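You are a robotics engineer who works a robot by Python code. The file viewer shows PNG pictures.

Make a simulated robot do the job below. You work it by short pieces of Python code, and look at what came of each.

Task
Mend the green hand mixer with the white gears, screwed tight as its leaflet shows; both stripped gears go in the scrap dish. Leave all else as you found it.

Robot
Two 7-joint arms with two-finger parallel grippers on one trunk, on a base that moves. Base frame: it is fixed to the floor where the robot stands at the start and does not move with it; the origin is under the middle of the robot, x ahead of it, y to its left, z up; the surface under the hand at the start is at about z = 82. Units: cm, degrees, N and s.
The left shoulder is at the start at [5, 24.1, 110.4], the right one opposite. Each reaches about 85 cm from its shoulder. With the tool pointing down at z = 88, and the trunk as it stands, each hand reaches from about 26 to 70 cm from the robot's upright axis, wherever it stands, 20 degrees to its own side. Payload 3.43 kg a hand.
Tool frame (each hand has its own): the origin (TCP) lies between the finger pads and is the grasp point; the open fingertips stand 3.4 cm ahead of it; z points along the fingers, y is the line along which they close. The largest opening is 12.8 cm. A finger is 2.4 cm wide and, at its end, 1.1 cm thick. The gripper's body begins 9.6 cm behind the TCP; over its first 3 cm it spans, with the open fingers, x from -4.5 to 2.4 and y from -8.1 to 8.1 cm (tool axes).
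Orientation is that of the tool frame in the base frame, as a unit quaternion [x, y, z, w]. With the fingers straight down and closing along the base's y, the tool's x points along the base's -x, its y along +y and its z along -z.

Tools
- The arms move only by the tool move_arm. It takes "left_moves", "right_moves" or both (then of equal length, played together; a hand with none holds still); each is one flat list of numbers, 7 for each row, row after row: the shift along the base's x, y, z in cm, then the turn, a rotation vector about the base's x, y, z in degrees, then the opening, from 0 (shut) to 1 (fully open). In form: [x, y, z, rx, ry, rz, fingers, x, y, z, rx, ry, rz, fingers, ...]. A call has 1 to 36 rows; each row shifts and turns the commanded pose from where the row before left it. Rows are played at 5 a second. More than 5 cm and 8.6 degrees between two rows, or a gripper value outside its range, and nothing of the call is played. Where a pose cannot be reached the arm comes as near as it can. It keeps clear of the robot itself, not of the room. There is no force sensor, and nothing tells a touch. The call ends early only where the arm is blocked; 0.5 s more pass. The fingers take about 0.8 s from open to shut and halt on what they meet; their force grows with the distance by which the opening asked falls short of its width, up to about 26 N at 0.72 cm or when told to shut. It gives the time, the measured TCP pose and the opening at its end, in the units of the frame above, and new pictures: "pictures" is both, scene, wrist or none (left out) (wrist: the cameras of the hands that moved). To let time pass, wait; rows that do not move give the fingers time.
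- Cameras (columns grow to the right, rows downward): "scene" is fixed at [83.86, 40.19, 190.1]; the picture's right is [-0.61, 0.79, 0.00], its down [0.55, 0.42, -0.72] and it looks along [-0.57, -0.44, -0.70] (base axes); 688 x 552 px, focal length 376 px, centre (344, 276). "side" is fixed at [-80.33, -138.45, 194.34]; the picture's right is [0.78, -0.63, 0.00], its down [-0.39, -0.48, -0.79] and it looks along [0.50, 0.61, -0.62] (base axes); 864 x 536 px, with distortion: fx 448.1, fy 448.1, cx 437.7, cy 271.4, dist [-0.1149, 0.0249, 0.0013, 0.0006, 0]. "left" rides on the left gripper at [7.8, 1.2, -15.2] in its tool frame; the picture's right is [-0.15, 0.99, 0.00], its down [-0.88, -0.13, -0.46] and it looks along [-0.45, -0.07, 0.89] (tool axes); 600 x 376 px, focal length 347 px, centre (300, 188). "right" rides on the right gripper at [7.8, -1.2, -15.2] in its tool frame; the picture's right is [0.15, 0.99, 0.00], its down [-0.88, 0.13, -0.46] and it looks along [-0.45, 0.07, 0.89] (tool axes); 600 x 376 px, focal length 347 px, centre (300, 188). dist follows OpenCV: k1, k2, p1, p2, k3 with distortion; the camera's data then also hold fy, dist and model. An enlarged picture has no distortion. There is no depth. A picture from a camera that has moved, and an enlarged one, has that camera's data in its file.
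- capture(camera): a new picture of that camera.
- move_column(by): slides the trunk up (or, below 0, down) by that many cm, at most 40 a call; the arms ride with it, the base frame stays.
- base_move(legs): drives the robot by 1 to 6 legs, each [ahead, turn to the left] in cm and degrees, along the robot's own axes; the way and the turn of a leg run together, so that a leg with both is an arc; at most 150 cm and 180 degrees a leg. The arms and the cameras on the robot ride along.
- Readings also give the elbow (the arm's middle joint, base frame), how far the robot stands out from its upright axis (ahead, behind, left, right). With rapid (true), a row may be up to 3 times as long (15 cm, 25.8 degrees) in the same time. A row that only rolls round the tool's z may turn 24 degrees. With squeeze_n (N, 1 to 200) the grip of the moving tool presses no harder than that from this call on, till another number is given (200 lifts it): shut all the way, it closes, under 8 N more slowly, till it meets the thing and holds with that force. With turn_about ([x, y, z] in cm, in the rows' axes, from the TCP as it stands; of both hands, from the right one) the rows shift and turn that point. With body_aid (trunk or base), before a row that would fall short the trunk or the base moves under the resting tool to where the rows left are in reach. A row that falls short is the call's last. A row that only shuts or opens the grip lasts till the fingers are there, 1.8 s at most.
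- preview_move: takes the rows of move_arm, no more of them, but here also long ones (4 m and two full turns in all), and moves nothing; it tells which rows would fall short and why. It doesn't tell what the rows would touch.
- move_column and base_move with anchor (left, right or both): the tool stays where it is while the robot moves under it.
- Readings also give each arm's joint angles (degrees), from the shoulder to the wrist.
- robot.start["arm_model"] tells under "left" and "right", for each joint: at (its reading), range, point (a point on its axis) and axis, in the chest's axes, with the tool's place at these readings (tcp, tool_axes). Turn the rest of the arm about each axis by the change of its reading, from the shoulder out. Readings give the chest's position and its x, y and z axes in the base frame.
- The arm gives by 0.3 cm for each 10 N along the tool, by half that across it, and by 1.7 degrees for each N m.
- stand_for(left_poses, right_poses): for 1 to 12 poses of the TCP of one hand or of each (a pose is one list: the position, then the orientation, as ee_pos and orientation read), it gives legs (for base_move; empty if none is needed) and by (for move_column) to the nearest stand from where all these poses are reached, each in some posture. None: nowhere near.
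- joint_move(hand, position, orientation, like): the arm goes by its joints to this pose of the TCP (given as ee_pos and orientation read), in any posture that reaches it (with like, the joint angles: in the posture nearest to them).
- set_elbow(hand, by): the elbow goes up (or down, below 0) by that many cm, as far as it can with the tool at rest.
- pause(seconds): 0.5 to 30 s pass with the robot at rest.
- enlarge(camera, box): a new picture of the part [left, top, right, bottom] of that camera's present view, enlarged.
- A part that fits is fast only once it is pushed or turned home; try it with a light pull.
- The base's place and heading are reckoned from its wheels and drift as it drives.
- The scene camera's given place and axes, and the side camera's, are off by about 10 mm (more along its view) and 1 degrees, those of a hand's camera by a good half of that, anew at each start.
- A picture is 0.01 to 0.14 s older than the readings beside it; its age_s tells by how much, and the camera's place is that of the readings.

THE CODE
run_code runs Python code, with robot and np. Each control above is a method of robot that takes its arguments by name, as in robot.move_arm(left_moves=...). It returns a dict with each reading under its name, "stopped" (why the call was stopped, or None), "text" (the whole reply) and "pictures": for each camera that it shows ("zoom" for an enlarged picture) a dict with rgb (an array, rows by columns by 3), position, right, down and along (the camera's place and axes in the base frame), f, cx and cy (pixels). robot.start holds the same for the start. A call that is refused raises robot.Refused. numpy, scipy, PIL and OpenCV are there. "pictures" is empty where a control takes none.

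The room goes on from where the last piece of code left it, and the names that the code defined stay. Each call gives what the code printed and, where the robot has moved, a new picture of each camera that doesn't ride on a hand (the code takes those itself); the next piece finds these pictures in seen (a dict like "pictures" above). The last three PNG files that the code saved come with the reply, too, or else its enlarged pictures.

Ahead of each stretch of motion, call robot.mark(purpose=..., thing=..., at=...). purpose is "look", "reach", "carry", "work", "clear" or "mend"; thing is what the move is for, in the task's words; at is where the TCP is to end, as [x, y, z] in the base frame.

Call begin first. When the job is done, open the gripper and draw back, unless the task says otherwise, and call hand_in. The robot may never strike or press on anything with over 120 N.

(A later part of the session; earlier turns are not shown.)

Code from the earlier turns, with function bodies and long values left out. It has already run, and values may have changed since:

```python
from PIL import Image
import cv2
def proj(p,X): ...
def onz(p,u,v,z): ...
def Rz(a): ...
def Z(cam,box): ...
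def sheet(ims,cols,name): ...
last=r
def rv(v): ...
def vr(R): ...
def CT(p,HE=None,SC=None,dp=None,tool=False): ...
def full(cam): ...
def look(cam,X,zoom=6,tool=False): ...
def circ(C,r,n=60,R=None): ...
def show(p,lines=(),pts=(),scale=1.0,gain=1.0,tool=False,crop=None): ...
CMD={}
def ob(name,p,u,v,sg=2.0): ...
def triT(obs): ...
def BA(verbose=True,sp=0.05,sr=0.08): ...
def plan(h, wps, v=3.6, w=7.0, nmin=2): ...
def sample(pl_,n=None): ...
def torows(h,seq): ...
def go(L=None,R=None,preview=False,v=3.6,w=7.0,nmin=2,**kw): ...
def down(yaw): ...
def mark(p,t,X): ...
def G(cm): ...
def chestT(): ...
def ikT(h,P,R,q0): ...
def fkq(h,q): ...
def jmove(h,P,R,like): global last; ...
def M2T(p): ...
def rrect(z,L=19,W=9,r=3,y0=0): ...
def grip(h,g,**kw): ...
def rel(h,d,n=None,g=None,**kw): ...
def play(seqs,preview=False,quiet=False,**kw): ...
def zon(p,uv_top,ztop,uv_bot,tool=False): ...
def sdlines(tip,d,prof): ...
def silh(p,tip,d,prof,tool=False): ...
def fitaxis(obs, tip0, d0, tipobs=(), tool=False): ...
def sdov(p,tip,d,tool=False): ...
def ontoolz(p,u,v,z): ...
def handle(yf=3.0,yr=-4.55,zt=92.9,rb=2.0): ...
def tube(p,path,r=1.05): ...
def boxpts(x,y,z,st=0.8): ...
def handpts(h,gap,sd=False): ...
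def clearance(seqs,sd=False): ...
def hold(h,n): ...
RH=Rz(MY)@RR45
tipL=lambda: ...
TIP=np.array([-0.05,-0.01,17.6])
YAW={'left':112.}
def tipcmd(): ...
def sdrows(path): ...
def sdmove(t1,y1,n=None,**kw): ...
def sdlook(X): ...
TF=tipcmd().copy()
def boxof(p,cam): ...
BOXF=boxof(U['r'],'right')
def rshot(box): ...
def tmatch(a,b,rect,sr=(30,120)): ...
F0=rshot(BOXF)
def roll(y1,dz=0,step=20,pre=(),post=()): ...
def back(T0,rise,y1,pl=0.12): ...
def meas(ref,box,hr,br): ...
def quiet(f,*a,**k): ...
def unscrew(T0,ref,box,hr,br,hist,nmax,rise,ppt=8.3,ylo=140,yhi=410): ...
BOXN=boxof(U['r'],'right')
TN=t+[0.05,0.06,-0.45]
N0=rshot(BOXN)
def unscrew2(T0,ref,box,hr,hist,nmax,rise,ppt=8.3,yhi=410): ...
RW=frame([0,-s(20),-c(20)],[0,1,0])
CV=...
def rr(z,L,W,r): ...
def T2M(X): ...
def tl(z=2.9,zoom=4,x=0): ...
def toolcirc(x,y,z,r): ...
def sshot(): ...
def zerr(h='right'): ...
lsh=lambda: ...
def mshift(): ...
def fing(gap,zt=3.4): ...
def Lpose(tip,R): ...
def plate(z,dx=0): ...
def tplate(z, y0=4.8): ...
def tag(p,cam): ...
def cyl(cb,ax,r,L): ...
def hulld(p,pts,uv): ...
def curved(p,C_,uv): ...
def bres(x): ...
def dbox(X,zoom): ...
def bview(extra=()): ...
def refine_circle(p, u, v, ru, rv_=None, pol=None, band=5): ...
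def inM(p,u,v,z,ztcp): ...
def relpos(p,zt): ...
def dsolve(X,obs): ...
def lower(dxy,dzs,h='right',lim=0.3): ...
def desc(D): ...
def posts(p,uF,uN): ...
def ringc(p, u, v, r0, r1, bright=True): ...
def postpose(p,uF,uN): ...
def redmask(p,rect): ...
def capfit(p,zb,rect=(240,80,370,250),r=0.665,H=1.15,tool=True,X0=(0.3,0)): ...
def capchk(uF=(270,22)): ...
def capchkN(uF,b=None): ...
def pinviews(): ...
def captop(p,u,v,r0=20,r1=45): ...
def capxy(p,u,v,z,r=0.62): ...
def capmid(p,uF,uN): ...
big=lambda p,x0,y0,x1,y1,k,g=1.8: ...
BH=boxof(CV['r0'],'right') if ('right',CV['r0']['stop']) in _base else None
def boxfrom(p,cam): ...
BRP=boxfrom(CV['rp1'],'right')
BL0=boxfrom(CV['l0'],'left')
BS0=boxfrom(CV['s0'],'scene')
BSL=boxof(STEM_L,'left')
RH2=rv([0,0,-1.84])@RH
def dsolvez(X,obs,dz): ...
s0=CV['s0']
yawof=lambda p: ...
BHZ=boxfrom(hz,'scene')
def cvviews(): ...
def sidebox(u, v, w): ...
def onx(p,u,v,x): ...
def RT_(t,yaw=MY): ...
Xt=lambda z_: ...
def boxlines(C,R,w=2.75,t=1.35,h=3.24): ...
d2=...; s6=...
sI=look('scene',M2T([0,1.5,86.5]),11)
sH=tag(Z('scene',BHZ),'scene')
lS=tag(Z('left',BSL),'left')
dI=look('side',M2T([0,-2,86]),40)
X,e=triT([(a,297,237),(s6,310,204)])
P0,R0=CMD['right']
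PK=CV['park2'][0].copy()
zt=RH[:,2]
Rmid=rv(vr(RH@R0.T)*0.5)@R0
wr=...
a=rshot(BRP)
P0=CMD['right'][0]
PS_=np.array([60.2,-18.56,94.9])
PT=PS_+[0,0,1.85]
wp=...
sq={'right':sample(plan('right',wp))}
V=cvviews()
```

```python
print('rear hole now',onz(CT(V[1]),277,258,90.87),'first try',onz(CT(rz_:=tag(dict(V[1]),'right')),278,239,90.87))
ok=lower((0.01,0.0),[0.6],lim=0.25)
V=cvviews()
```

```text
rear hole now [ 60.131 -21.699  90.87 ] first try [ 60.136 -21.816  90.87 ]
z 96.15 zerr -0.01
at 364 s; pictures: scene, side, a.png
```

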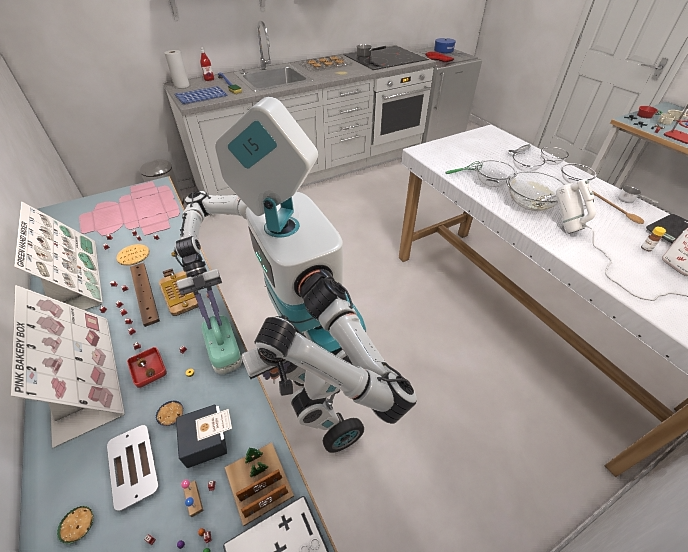

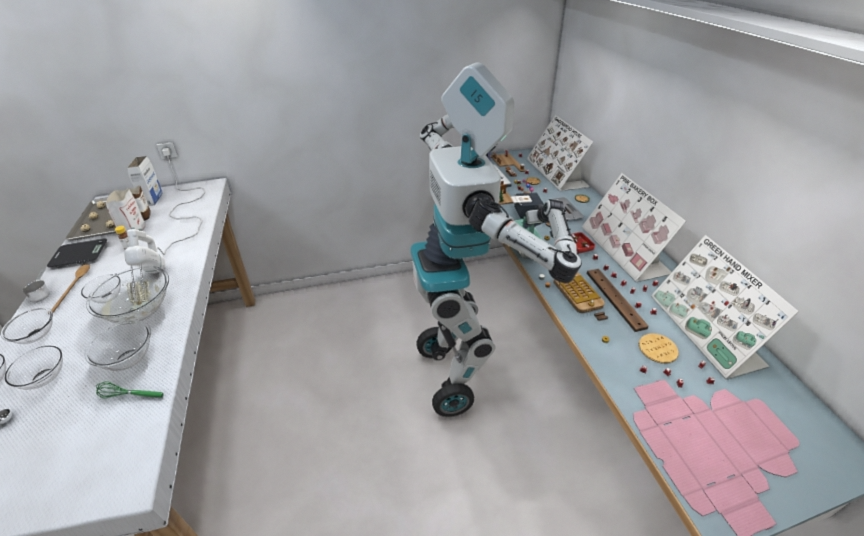

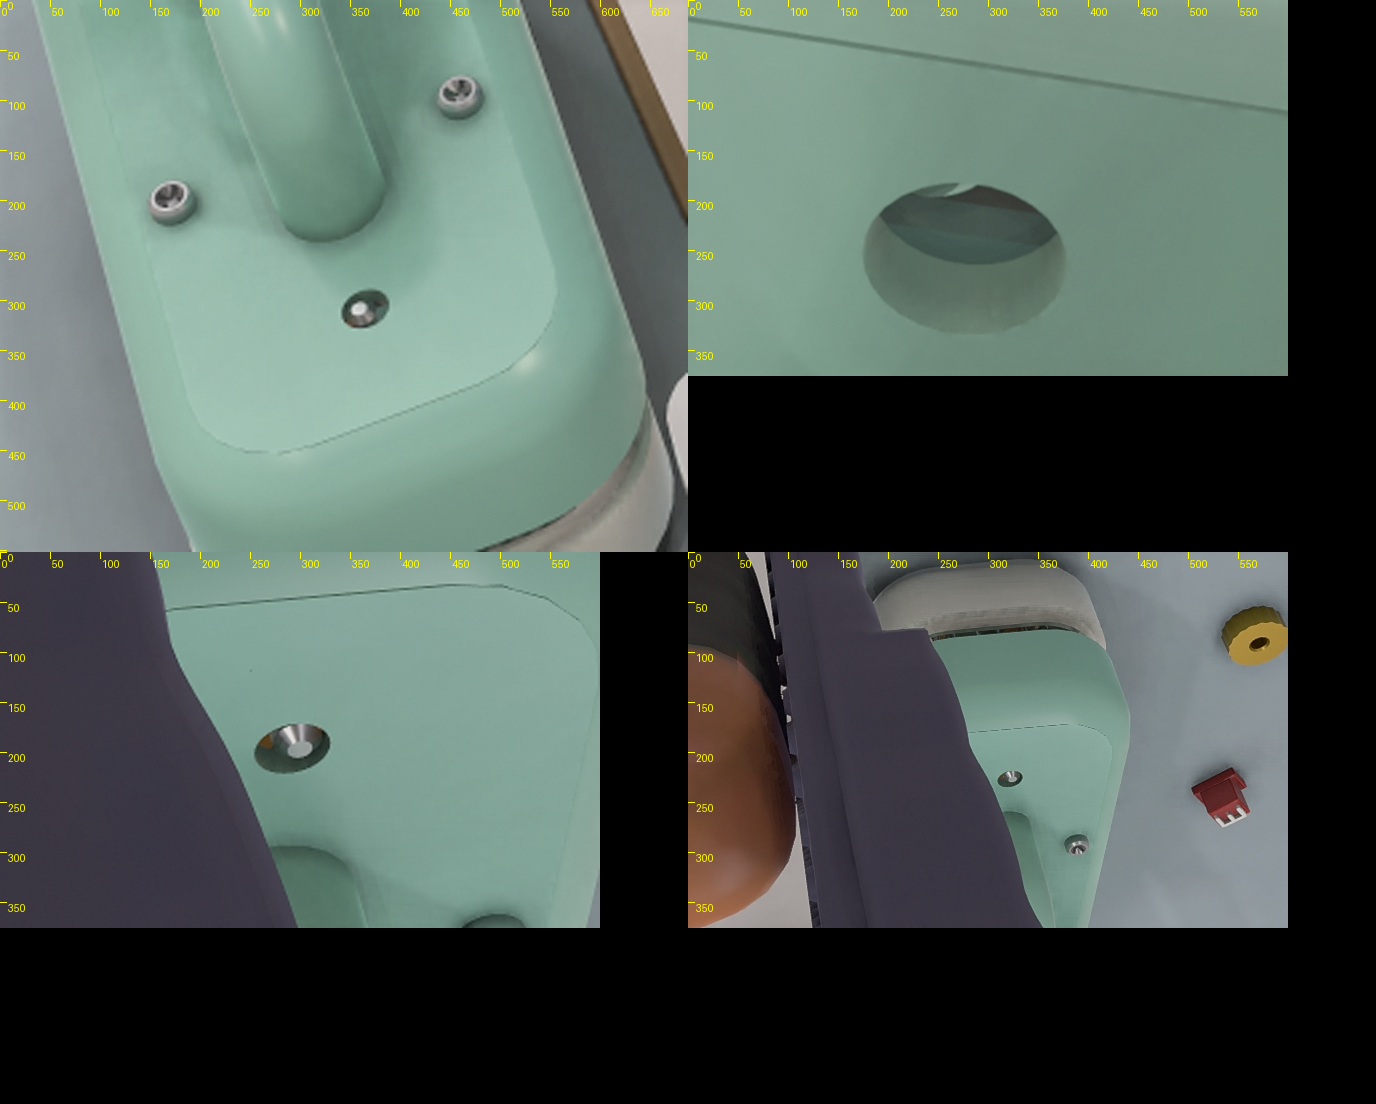

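```python
P=CMD['right'][0]
play({'right':[(P+[0.1,-0.08,0],RH2,0),(P+[0.1,-0.08,-0.15],RH2,0),(P+[0.1,-0.08,-0.33],RH2,0)]}); print(zerr())
V=cvviews()
```

```text
right n 3 t 364.6 pos [ 60.328 -18.367  95.9  ] err [0.018 0.273 0.08 ] [ 0.027  0.004 -0.228] gap 2.0 q [68, 52, -74, 131, 90, -54, -16]
0.014930706401699467
at 365 s; pictures: scene, side, a.png
```

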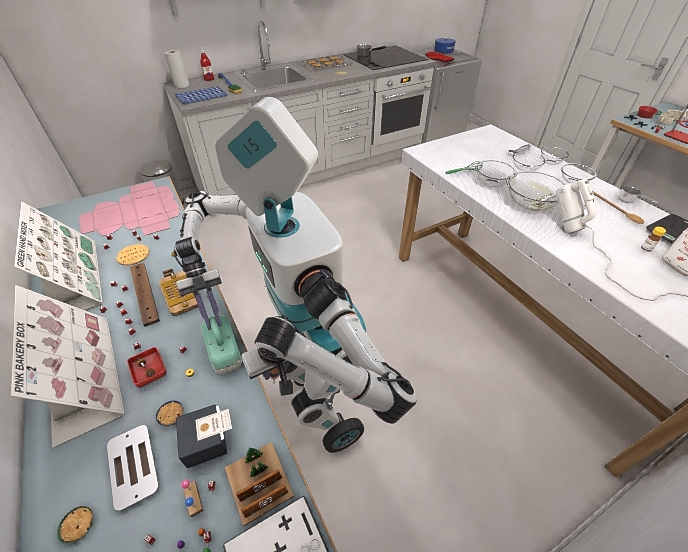

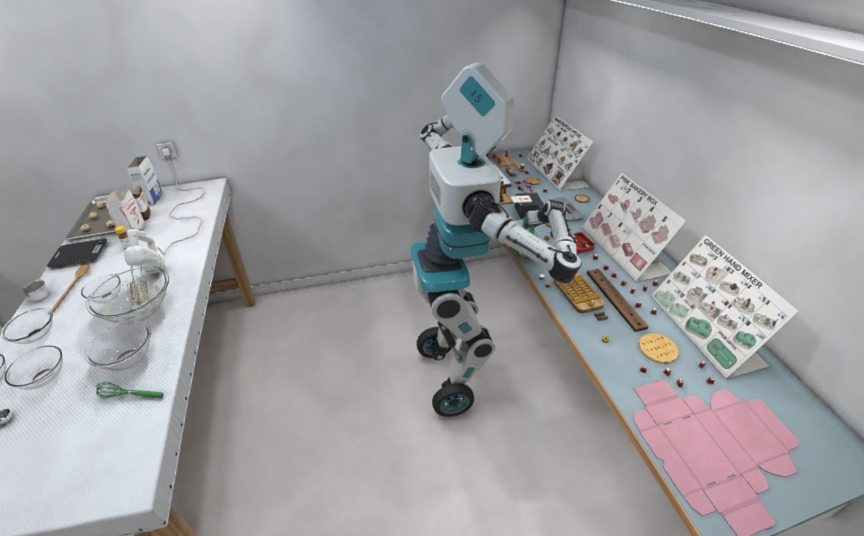

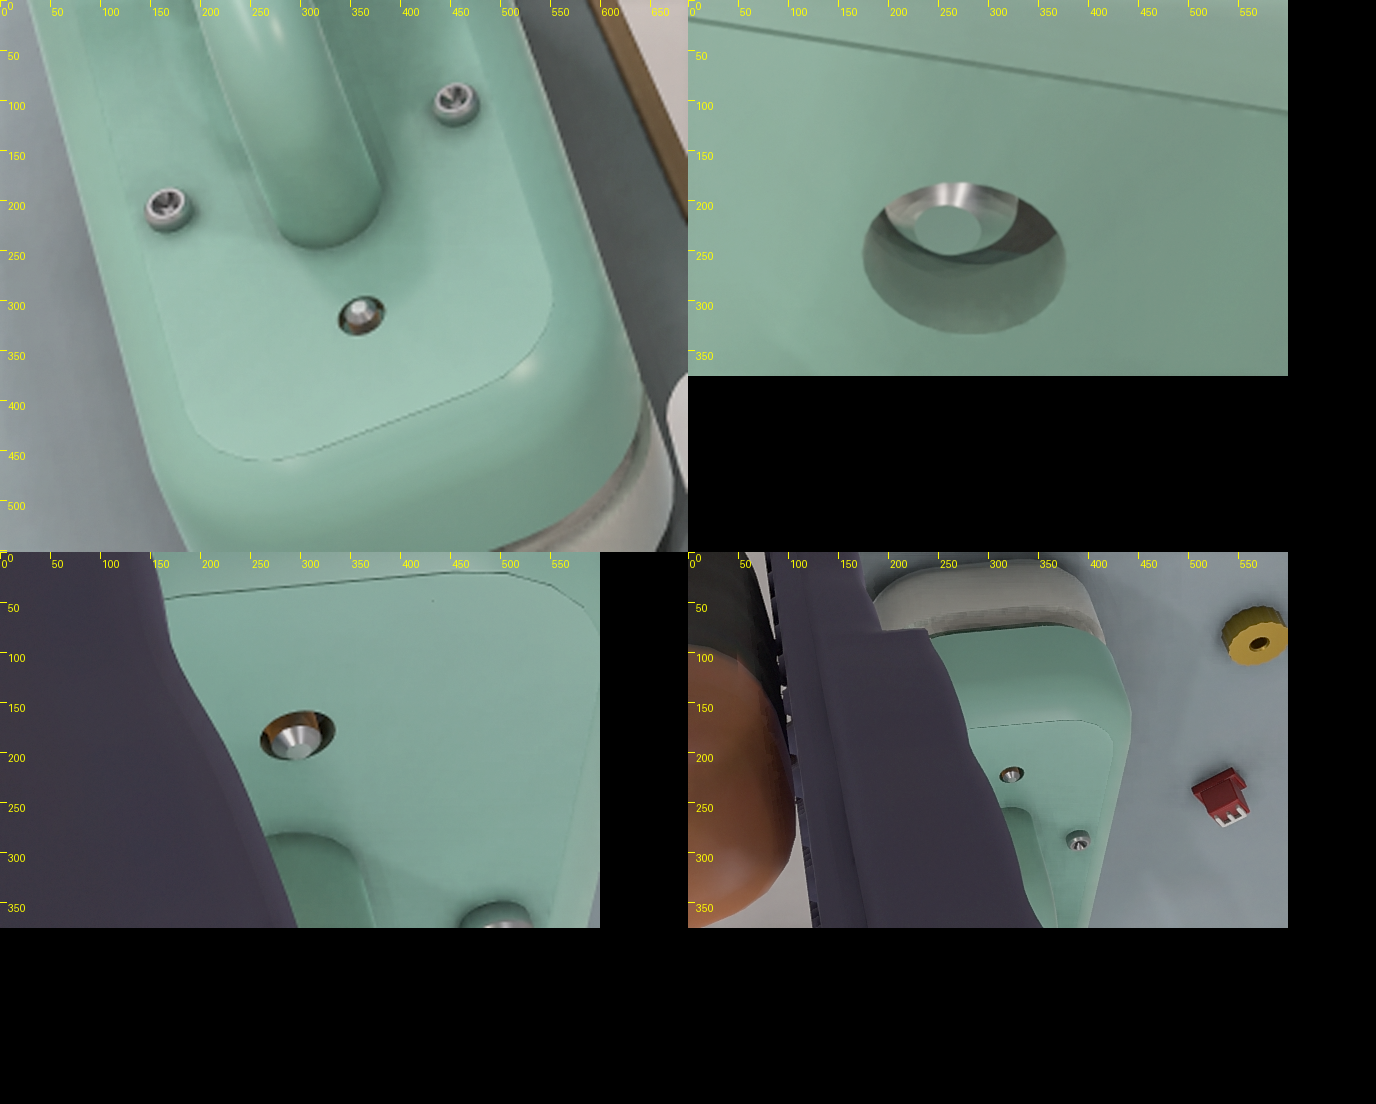

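```python
RH3=rv([0,0,0.35])@RH2; P=CMD['right'][0]+[0.04,0,0]
play({'right':[(P+[0,0,-0.15],RH3,0),(P+[0,0,-0.4],RH3,0)]},quiet=True); print(CMD['right'][0],zerr())
ok=lower((0,0),[0.35,0.3],lim=0.25)
V=cvviews(); s_=tag(Z('scene',BS0),'scene'); sheet([show(s_),show(CV['s0']),show(V[3]),show(CV['l0'])],2,'b.png')
```

```text
[ 60.35 -18.64  95.42] -0.004245485856188225
z 95.07 zerr -0.00
z 94.77 zerr 0.05
at 367 s; pictures: scene, side, a.png, b.png
```

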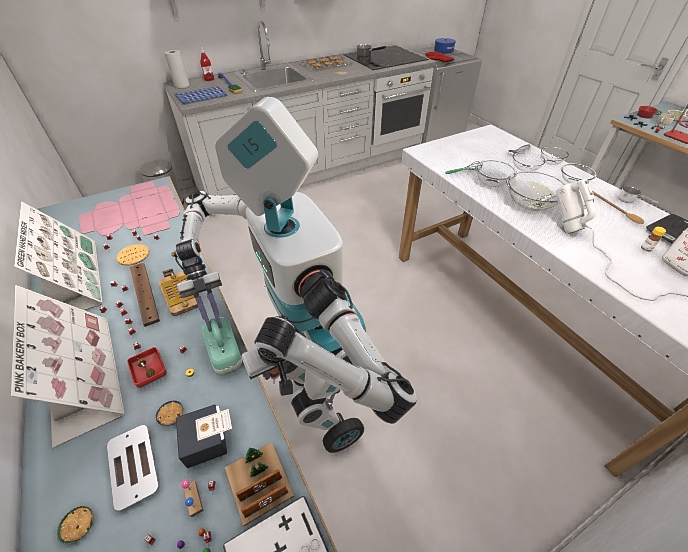

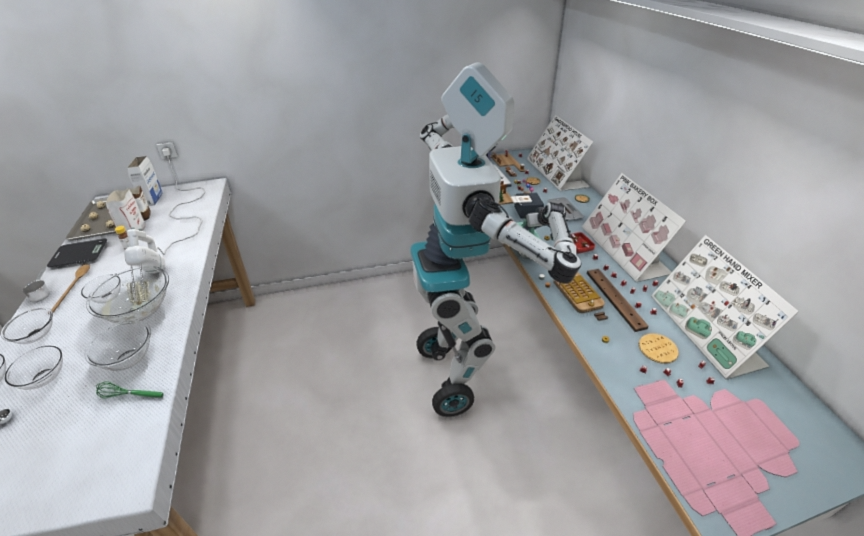

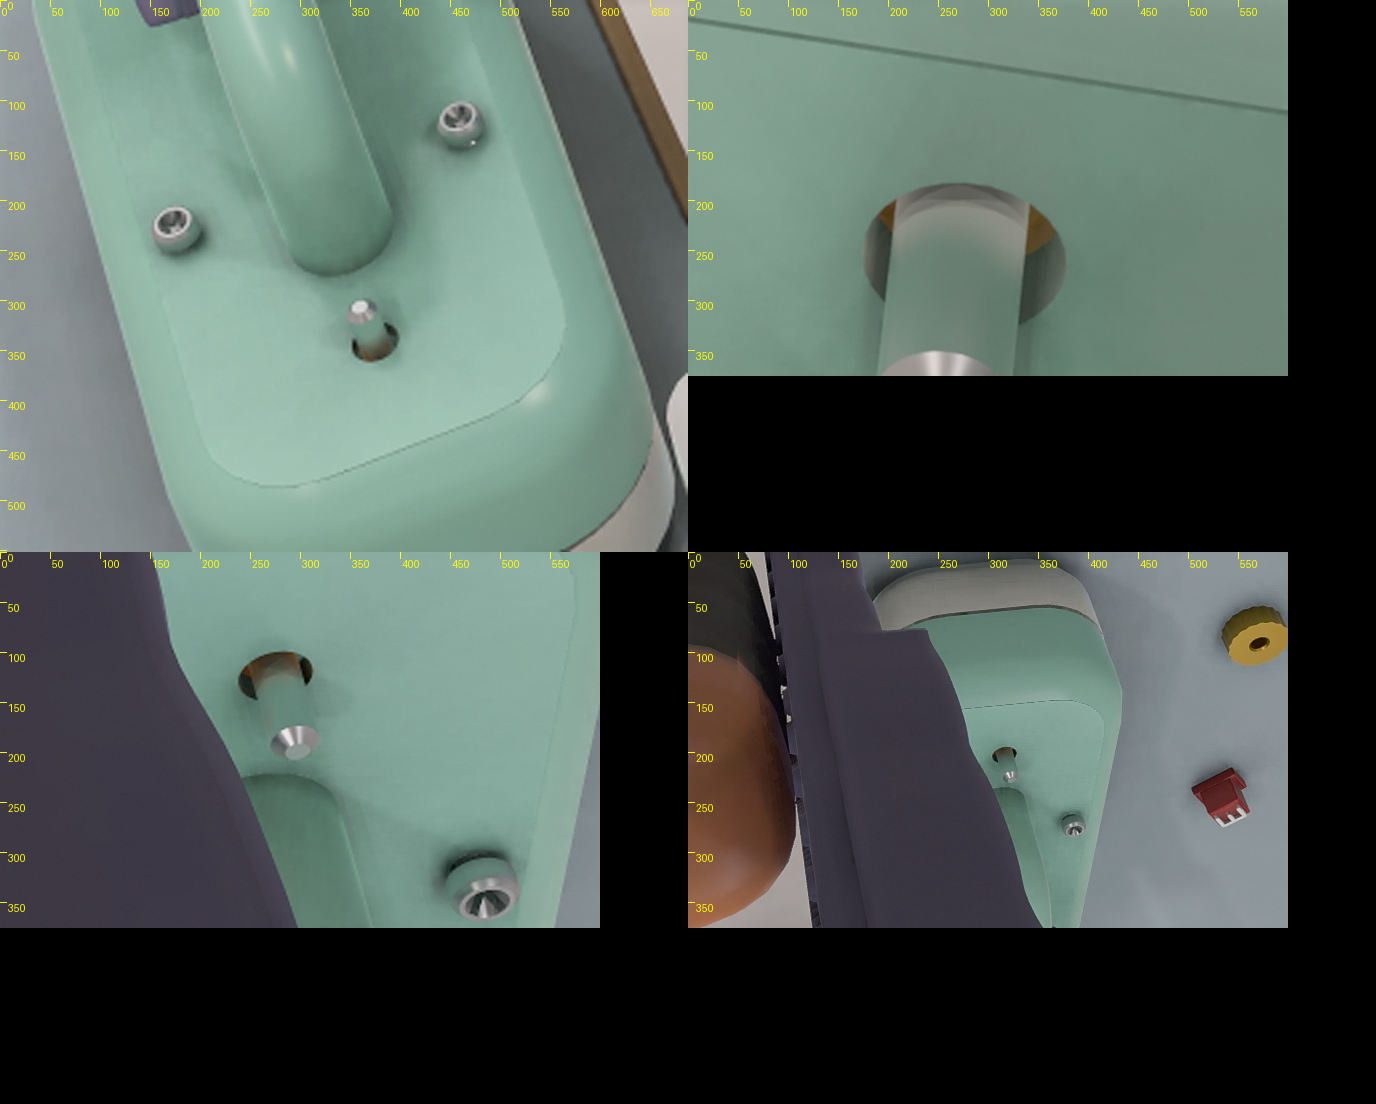

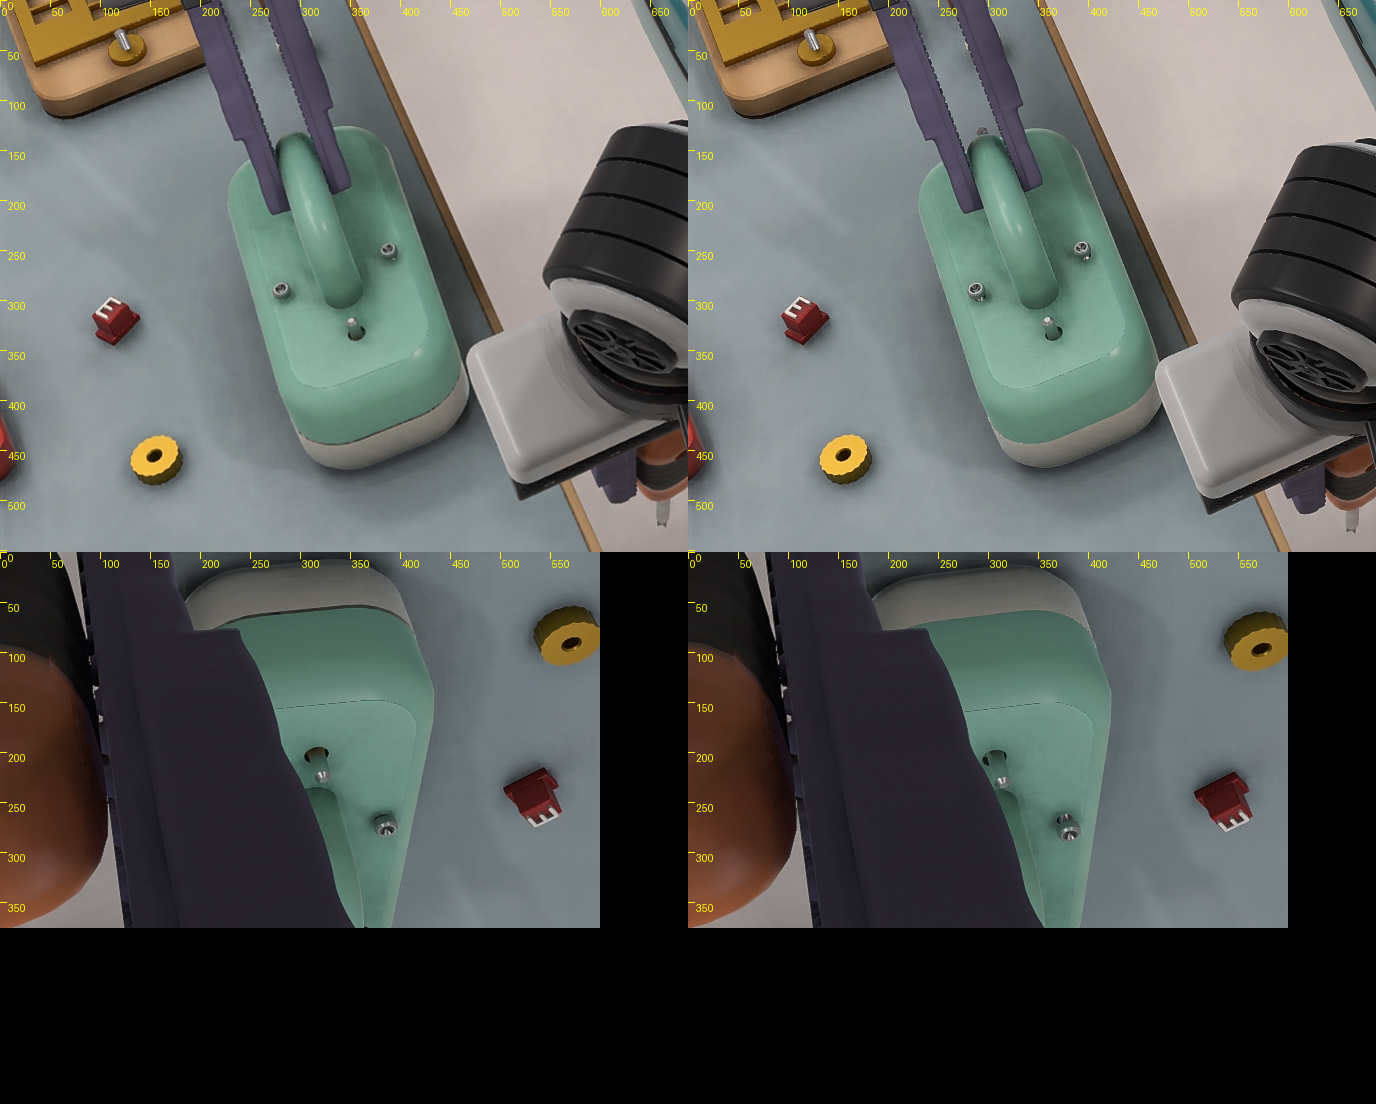

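```python
ok=lower((0,0),[0.3],lim=0.4)
V=cvviews(); s_=tag(Z('scene',BS0),'scene'); a=rshot(BH); d_=look('side',M2T([0,-7.5,85]),40)
sheet([show(s_),show(CV['s0']),show(V[3]),show(CV['l0']),show(a),show(CV['r0'])],2,'b.png'); show(d_,gain=1.2).save('c.png')
```

```text
z 94.47 zerr 0.18
at 367 s; pictures: scene, side, a.png, b.png, c.png
```

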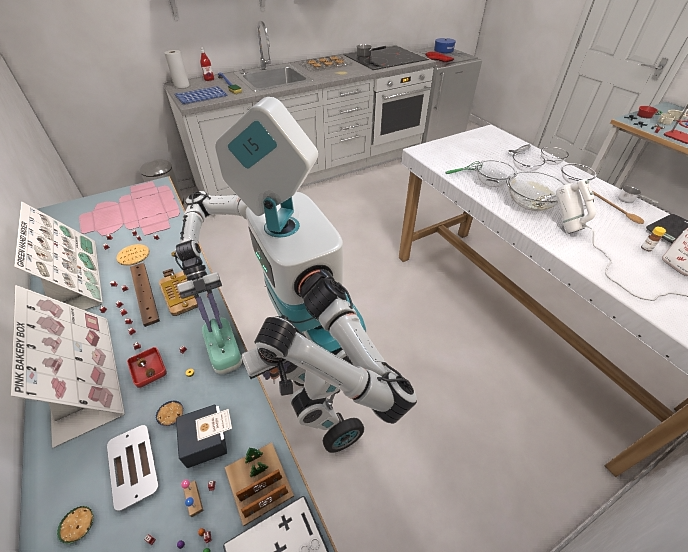

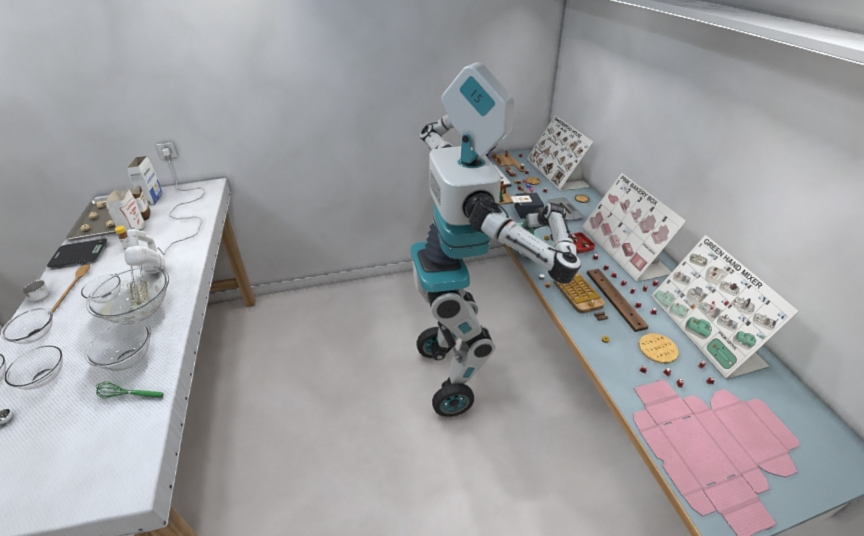

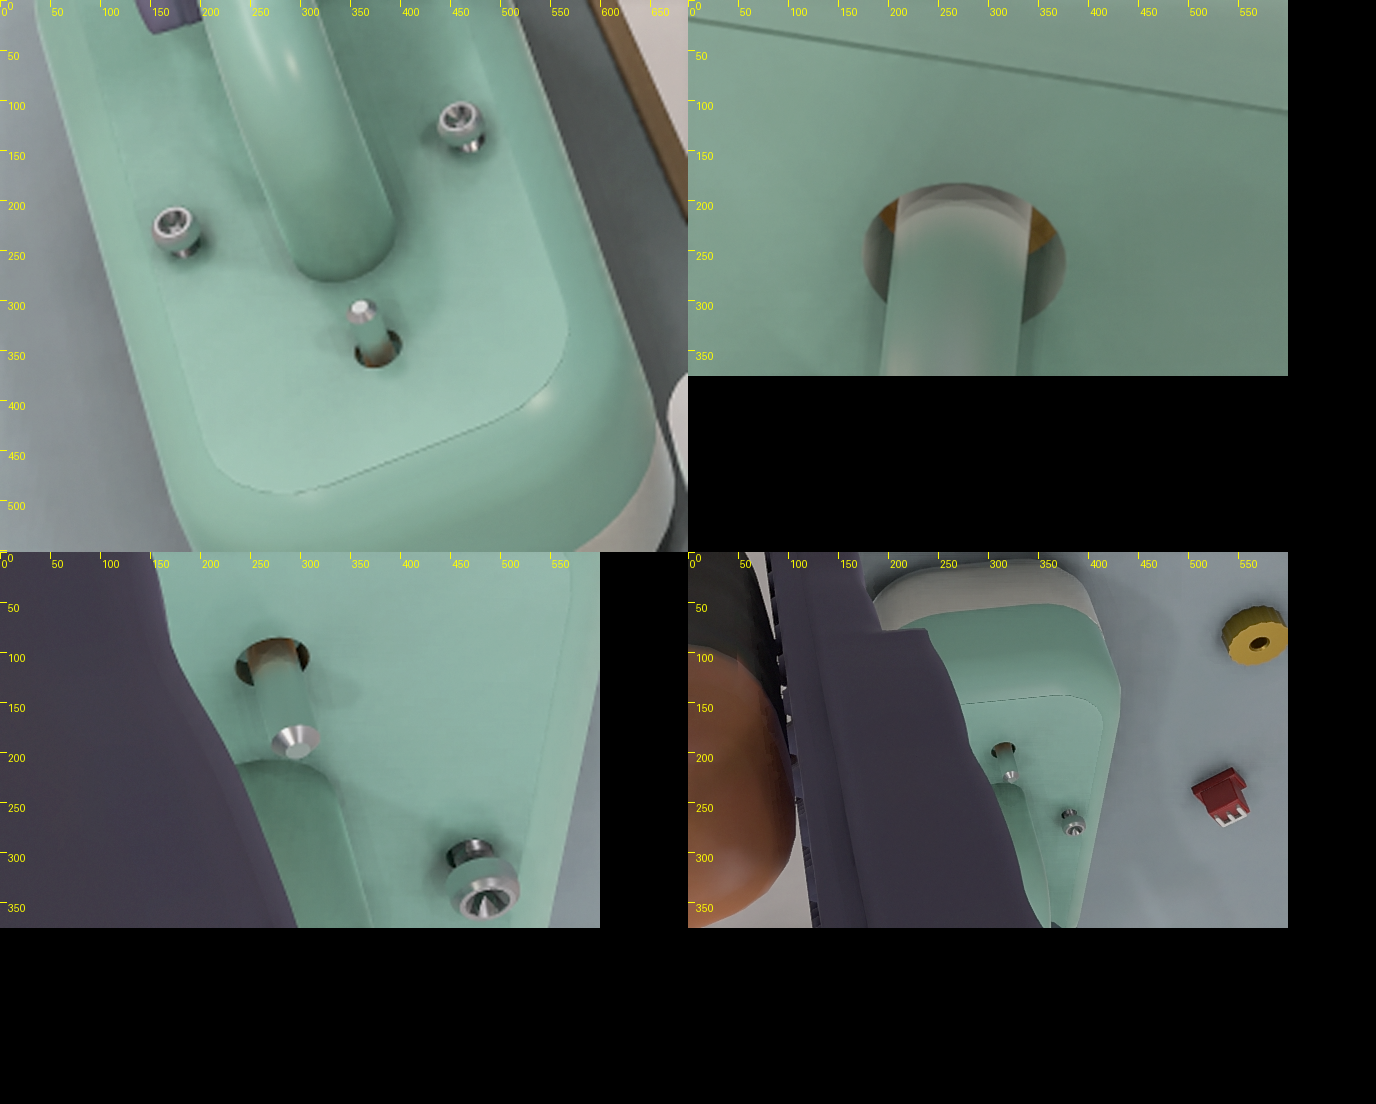

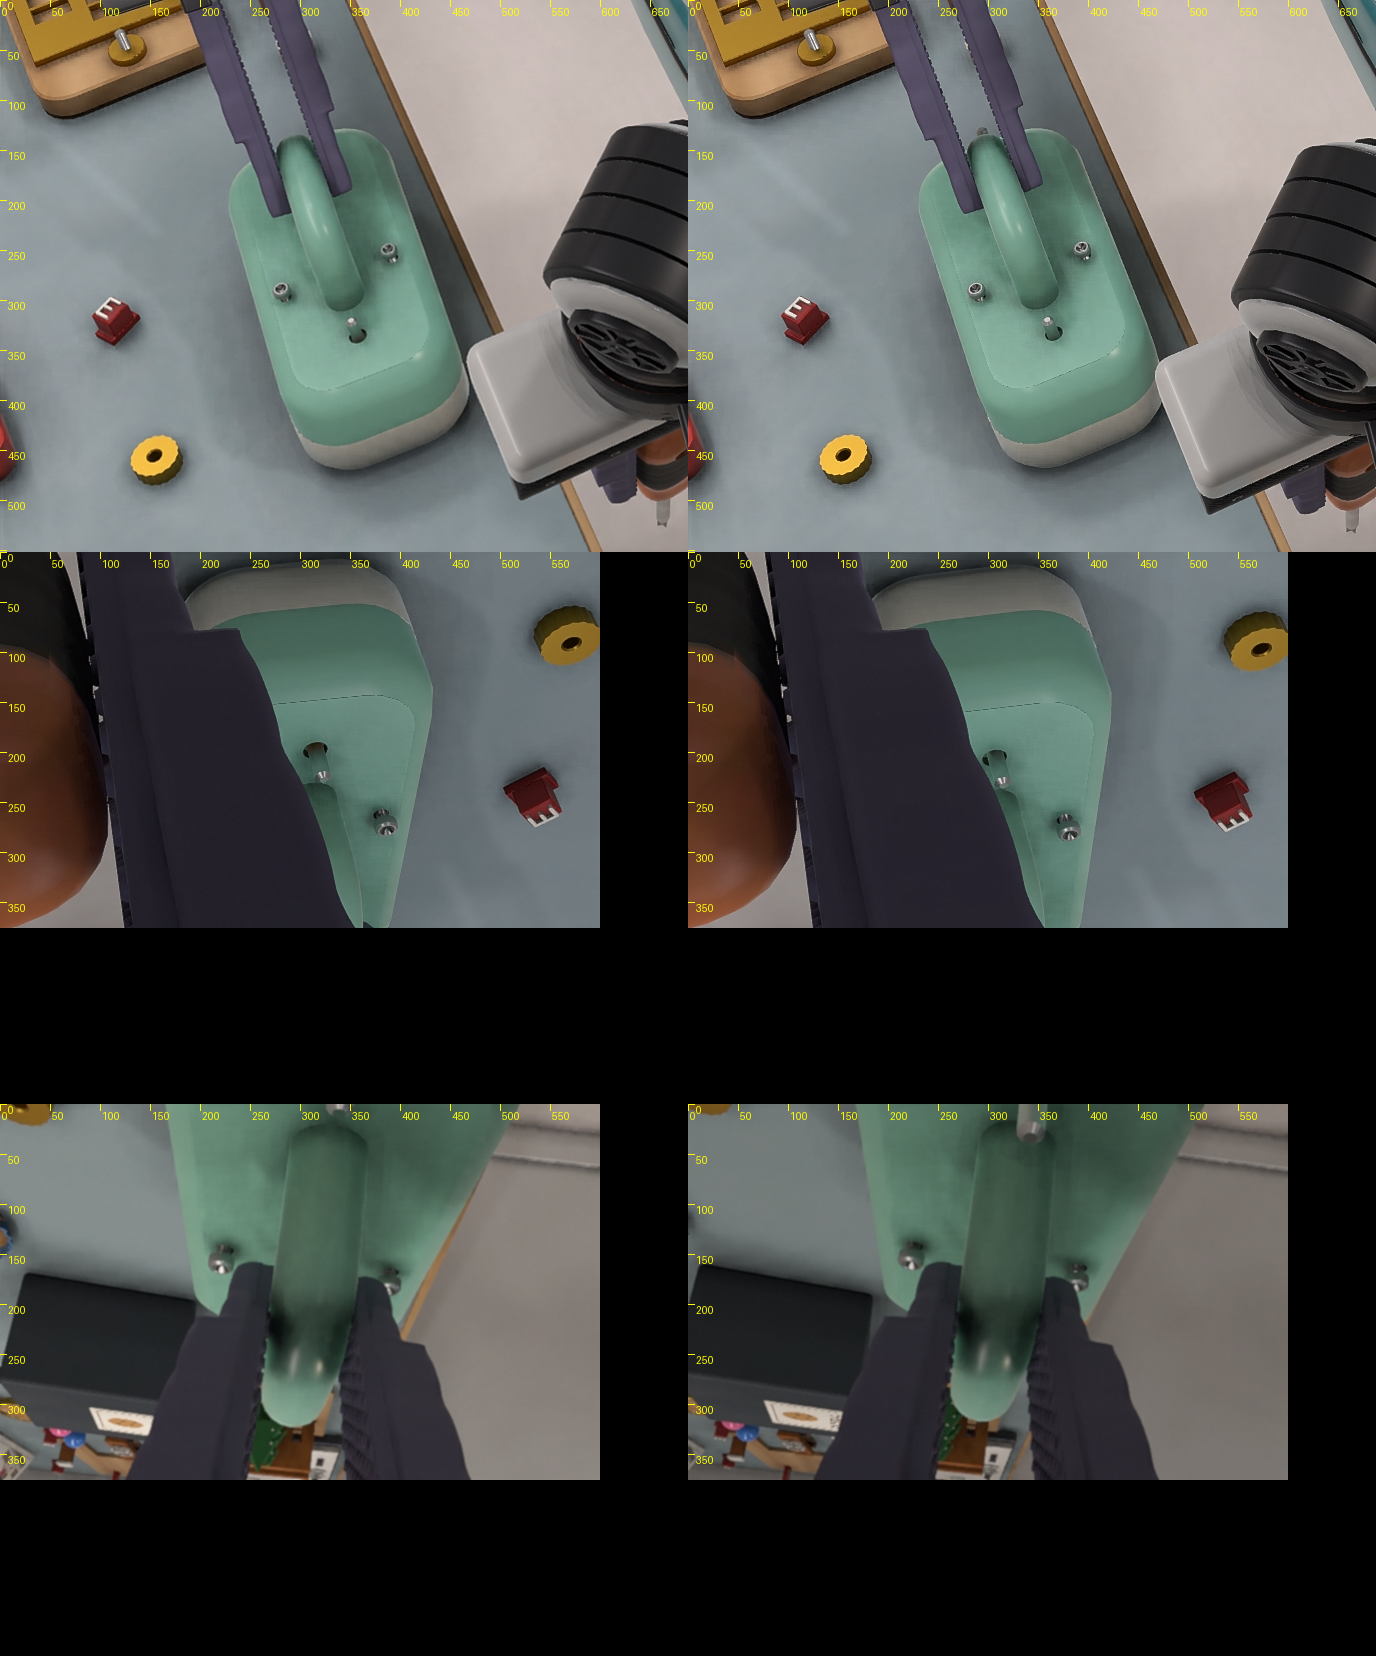

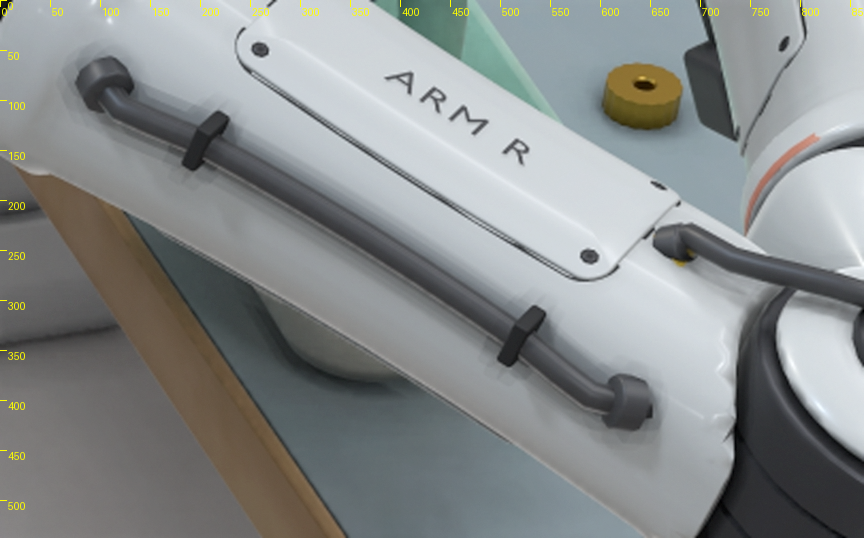

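```python
sref=tmatch(s0,s_,(125,430,190,490),(10,10))[:2]
mF=tmatch(s0,s_,(274,277,303,306),(15,15)); mN=tmatch(s0,s_,(380,235,409,266),(15,15)); print(mF,mN,sref)
dF=dsolvez(M2T([2.88,1.6,89.8]),[(s_,*(mF[:2]-sref),1)],0)[0]; dN=dsolvez(M2T([-2.88,1.6,89.8]),[(s_,*(mN[:2]-sref),1)],0)[0]; print('shift',dF,dN,'TF',TF,'TN',TN)
print(BOXF,BOXN,YAW,last['left_joint angles'],[j['range'] for j in robot.start['arm_model']['left']['joints']] if 'joints' in robot.start['arm_model']['left'] else robot.start['arm_model']['left'].keys())
F1=rshot(BOXF); N1=rshot(BOXN); lF=look('left',M2T([2.88,1.6,89.8]),20); sF=look('scene',M2T([2.88,1.6,89.8]),60); sN=look('scene',M2T([-2.88,1.6,89.8]),60)
sheet([show(F0,gain=1.3),show(F1,gain=1.3),show(N0,gain=1.3),show(N1,gain=1.3),show(lF,gain=1.3)],2,'a.png')
ims=[]
for p,X in ((sF,M2T([2.88,1.6,89.8])),(sN,M2T([-2.88,1.6,89.8]))):
    u,v=proj(CT(p),X).astype(int); ims.append(big(p,u-50,v-50,u+50,v+50,6,1.2))
sheet(ims,2,'b.png')
```

```text
[-6.702 -0.034  0.975] [-5.319  1.664  0.941] [-1.091  0.821]
shift [ 0.246 -0.2  ] [ 0.216 -0.056] TF [ 63.395 -13.122  89.05 ] TN [ 57.674 -12.927  89.318]
[214.7877286475587, 106.08820394642085, 289.79853089442605, 153.09497335445772] [297.19959671611696, 116.48970185798646, 372.2103989629843, 163.49647126602332] {'left': 410.0} [139.3, 97.2, -95.1, 125.8, -48.7, 114.0, 137.8] dict_keys(['at', 'range', 'point', 'axis', 'slides', 'tcp', 'tool_axes'])
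at 367 s; pictures: a.png, b.png
```

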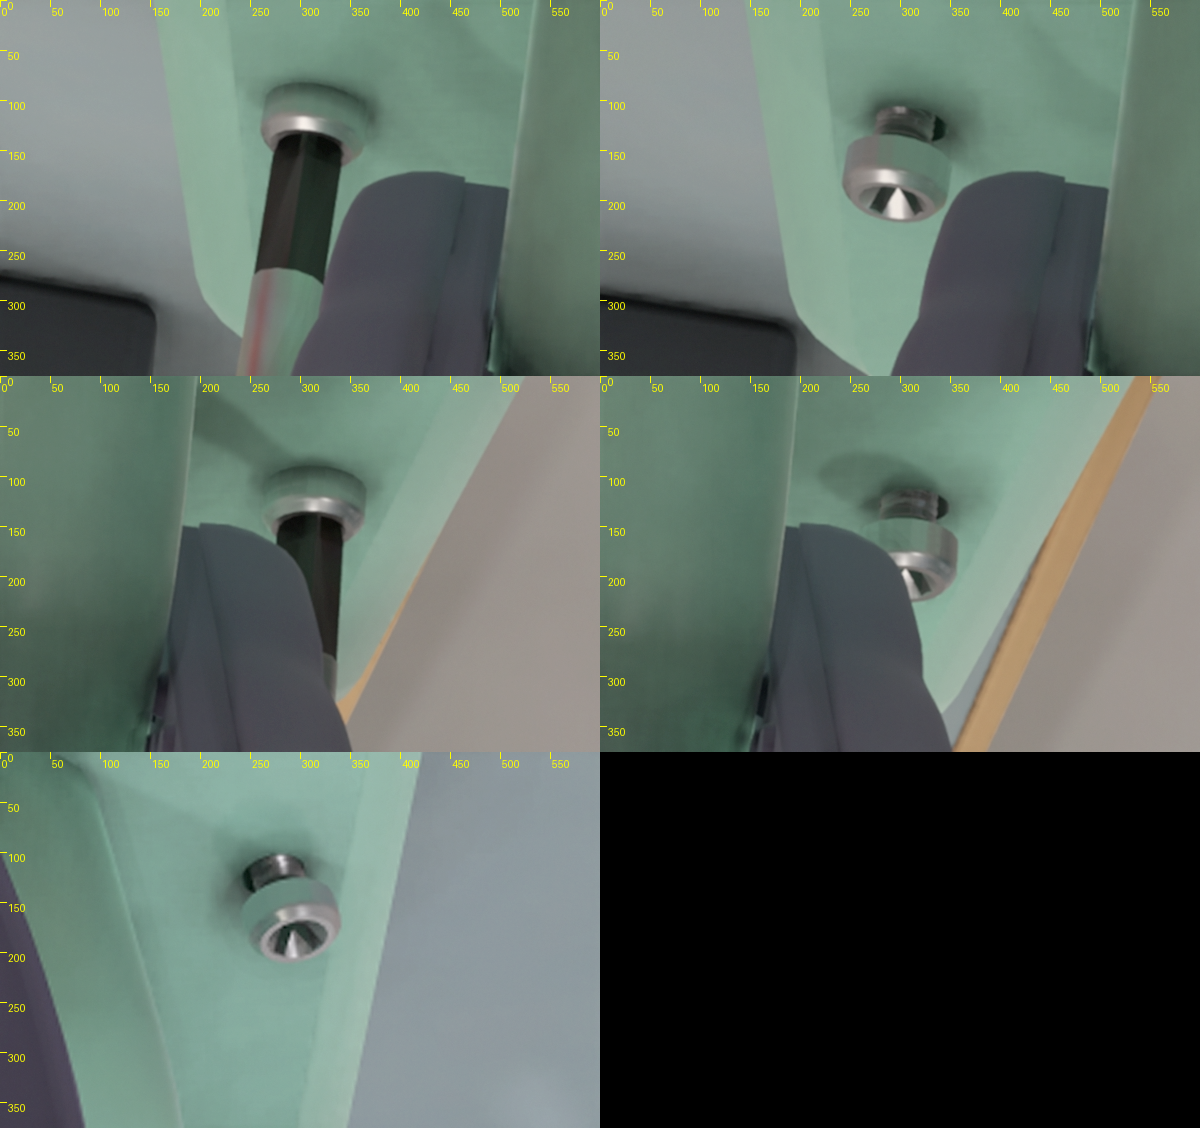

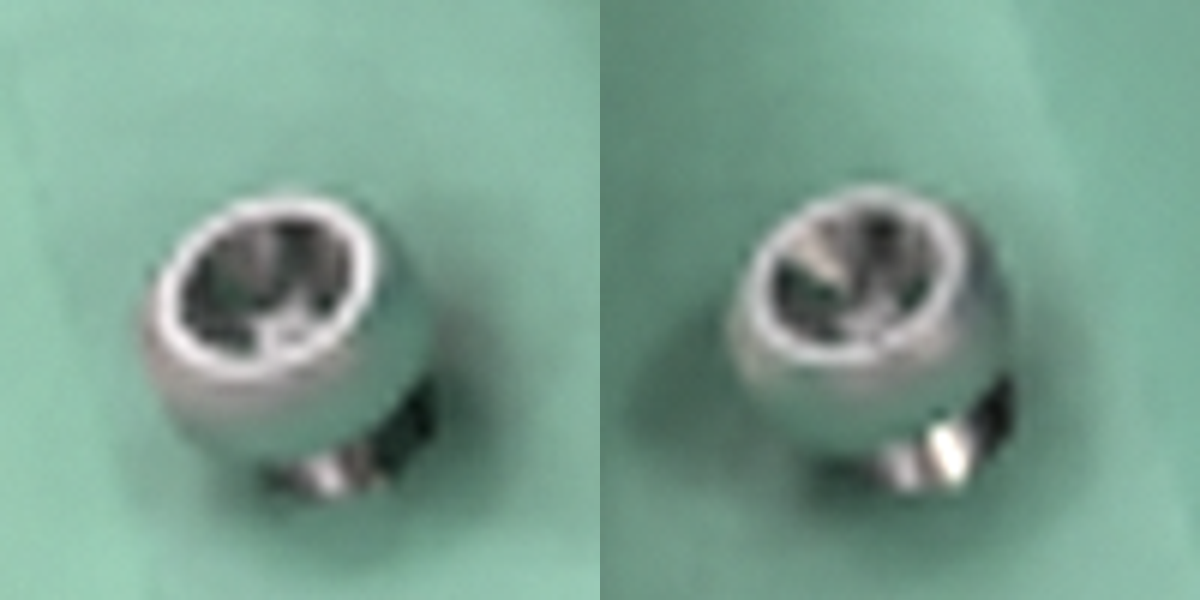

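```python
F2=look('right',M2T([2.88,1.6,89.8]),16); 
def topview(p,C,z,r=0.6,n=400):
    g=np.linspace(-r,r,n); X,Y=np.meshgrid(g,-g); P=np.stack([C[0]+X,C[1]+Y,0*X+z],-1).reshape(-1,3); uv=proj(CT(p),P).reshape(n,n,2).astype(np.float32)-0.5
    return Image.fromarray(np.clip(cv2.remap(np.ascontiguousarray(p['rgb']),uv[...,0],uv[...,1],cv2.INTER_CUBIC)*1.3,0,255).astype(np.uint8))
cR=onz(CT(F1),297,200,89.85); cL=onz(CT(lF),294,187,89.85); u,v=proj(CT(sF),M2T([2.88,1.6,89.8])).astype(int); cS=onz(CT(sF),u-50+266/6,v-50+286/6,89.85)
u,v=proj(CT(sN),M2T([-2.88,1.6,89.8])).astype(int); cSN=onz(CT(sN),u-50+255/6,v-50+272/6,89.85); cRN=onz(CT(N1),308,205,89.85)
print(cR,cL,cS,cSN,cRN)
sheet([topview(F1,cR,89.85),topview(lF,cL,89.85),topview(sF,cS,89.85),topview(N1,cRN,89.85),topview(sN,cSN,89.85)],3,'a.png')
print(robot.start['arm_model']['left']['range'])
```

```text
[ 63.529 -13.145  89.85 ] [ 63.441 -13.171  89.85 ] [ 63.606 -13.343  89.85 ] [ 57.856 -13.115  89.85 ] [ 57.76  -12.869  89.85 ]
[[-66.0, 170.0], [-23.0, 147.0], [-147.0, 147.0], [2.0, 144.0], [-164.0, 164.0], [-115.0, 115.0], [-172.0, 172.0]]
at 367 s; pictures: a.png
```

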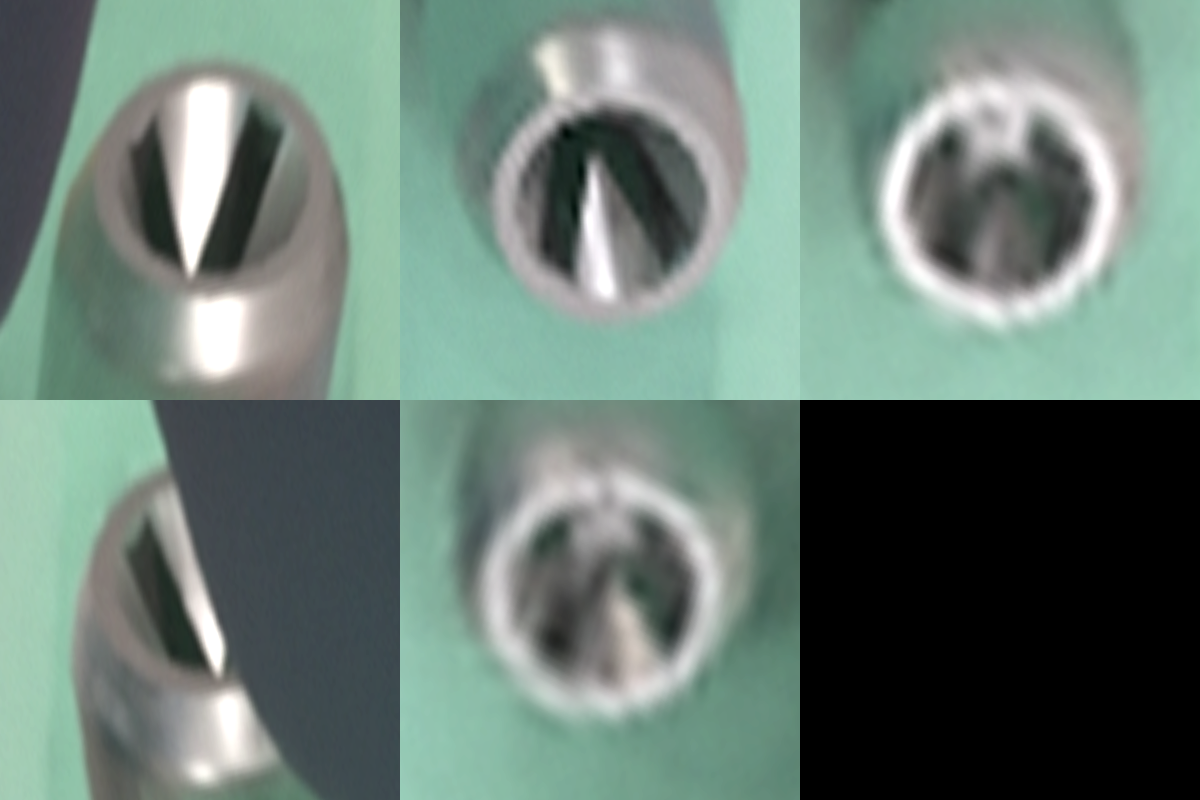

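```python
TF2=np.array([63.6,-13.12,89.44]); y0=399.0
def sdp(t,R): return np.array(t,float)-R@TIP
Rn=down(y0); Rm=rv(vr(Rn@RW.T)*0.6)@RW
wl=[(sdp([59.5,-1.5,96.3],Rm),Rm,0),(sdp(TF2+[0.1,1.5,4.6],Rn),Rn,0,3.0),(sdp(TF2+[0,0,2.0],Rn),Rn,0,1.5),(sdp(TF2+[0,0,0.8],Rn),Rn,0,0.8)]
sq={'left':sample(plan('left',wl))}; n=len(sq['left']); Pr,Rr=CMD['right']
sq['right']=[(Pr+[0.06*min(1,(i+1)/3),0,0],Rr,0) for i in range(n)]
print(n,clearance(sq,True)); print(np.array([x[0]+x[1]@TIP for x in sq['left']])); play(sq,preview=True)
```

```text
14 [28.2 25.7 22.5 19.5 16.7 14.  11.3  8.3  5.6  3.8  2.6  2.3  2.3  2.3]
[[ 51.954  12.147  95.615]
 [ 53.321   9.832  95.947]
 [ 55.072   6.843  96.227]
 [ 56.714   3.951  96.356]
 [ 58.214   1.143  96.368]
 [ 59.542  -1.592  96.296]
 [ 60.888  -4.498  96.008]
 [ 62.262  -7.474  95.459]
 [ 63.33  -10.057  94.748]
 [ 63.699 -11.764  93.933]
 [ 63.631 -12.842  92.417]
 [ 63.6   -13.12   91.086]
 [ 63.6   -13.12   90.418]
 [ 63.6   -13.12   90.24 ]]
14 rows: every row is in reach
at 367 s; pictures: scene, side
```

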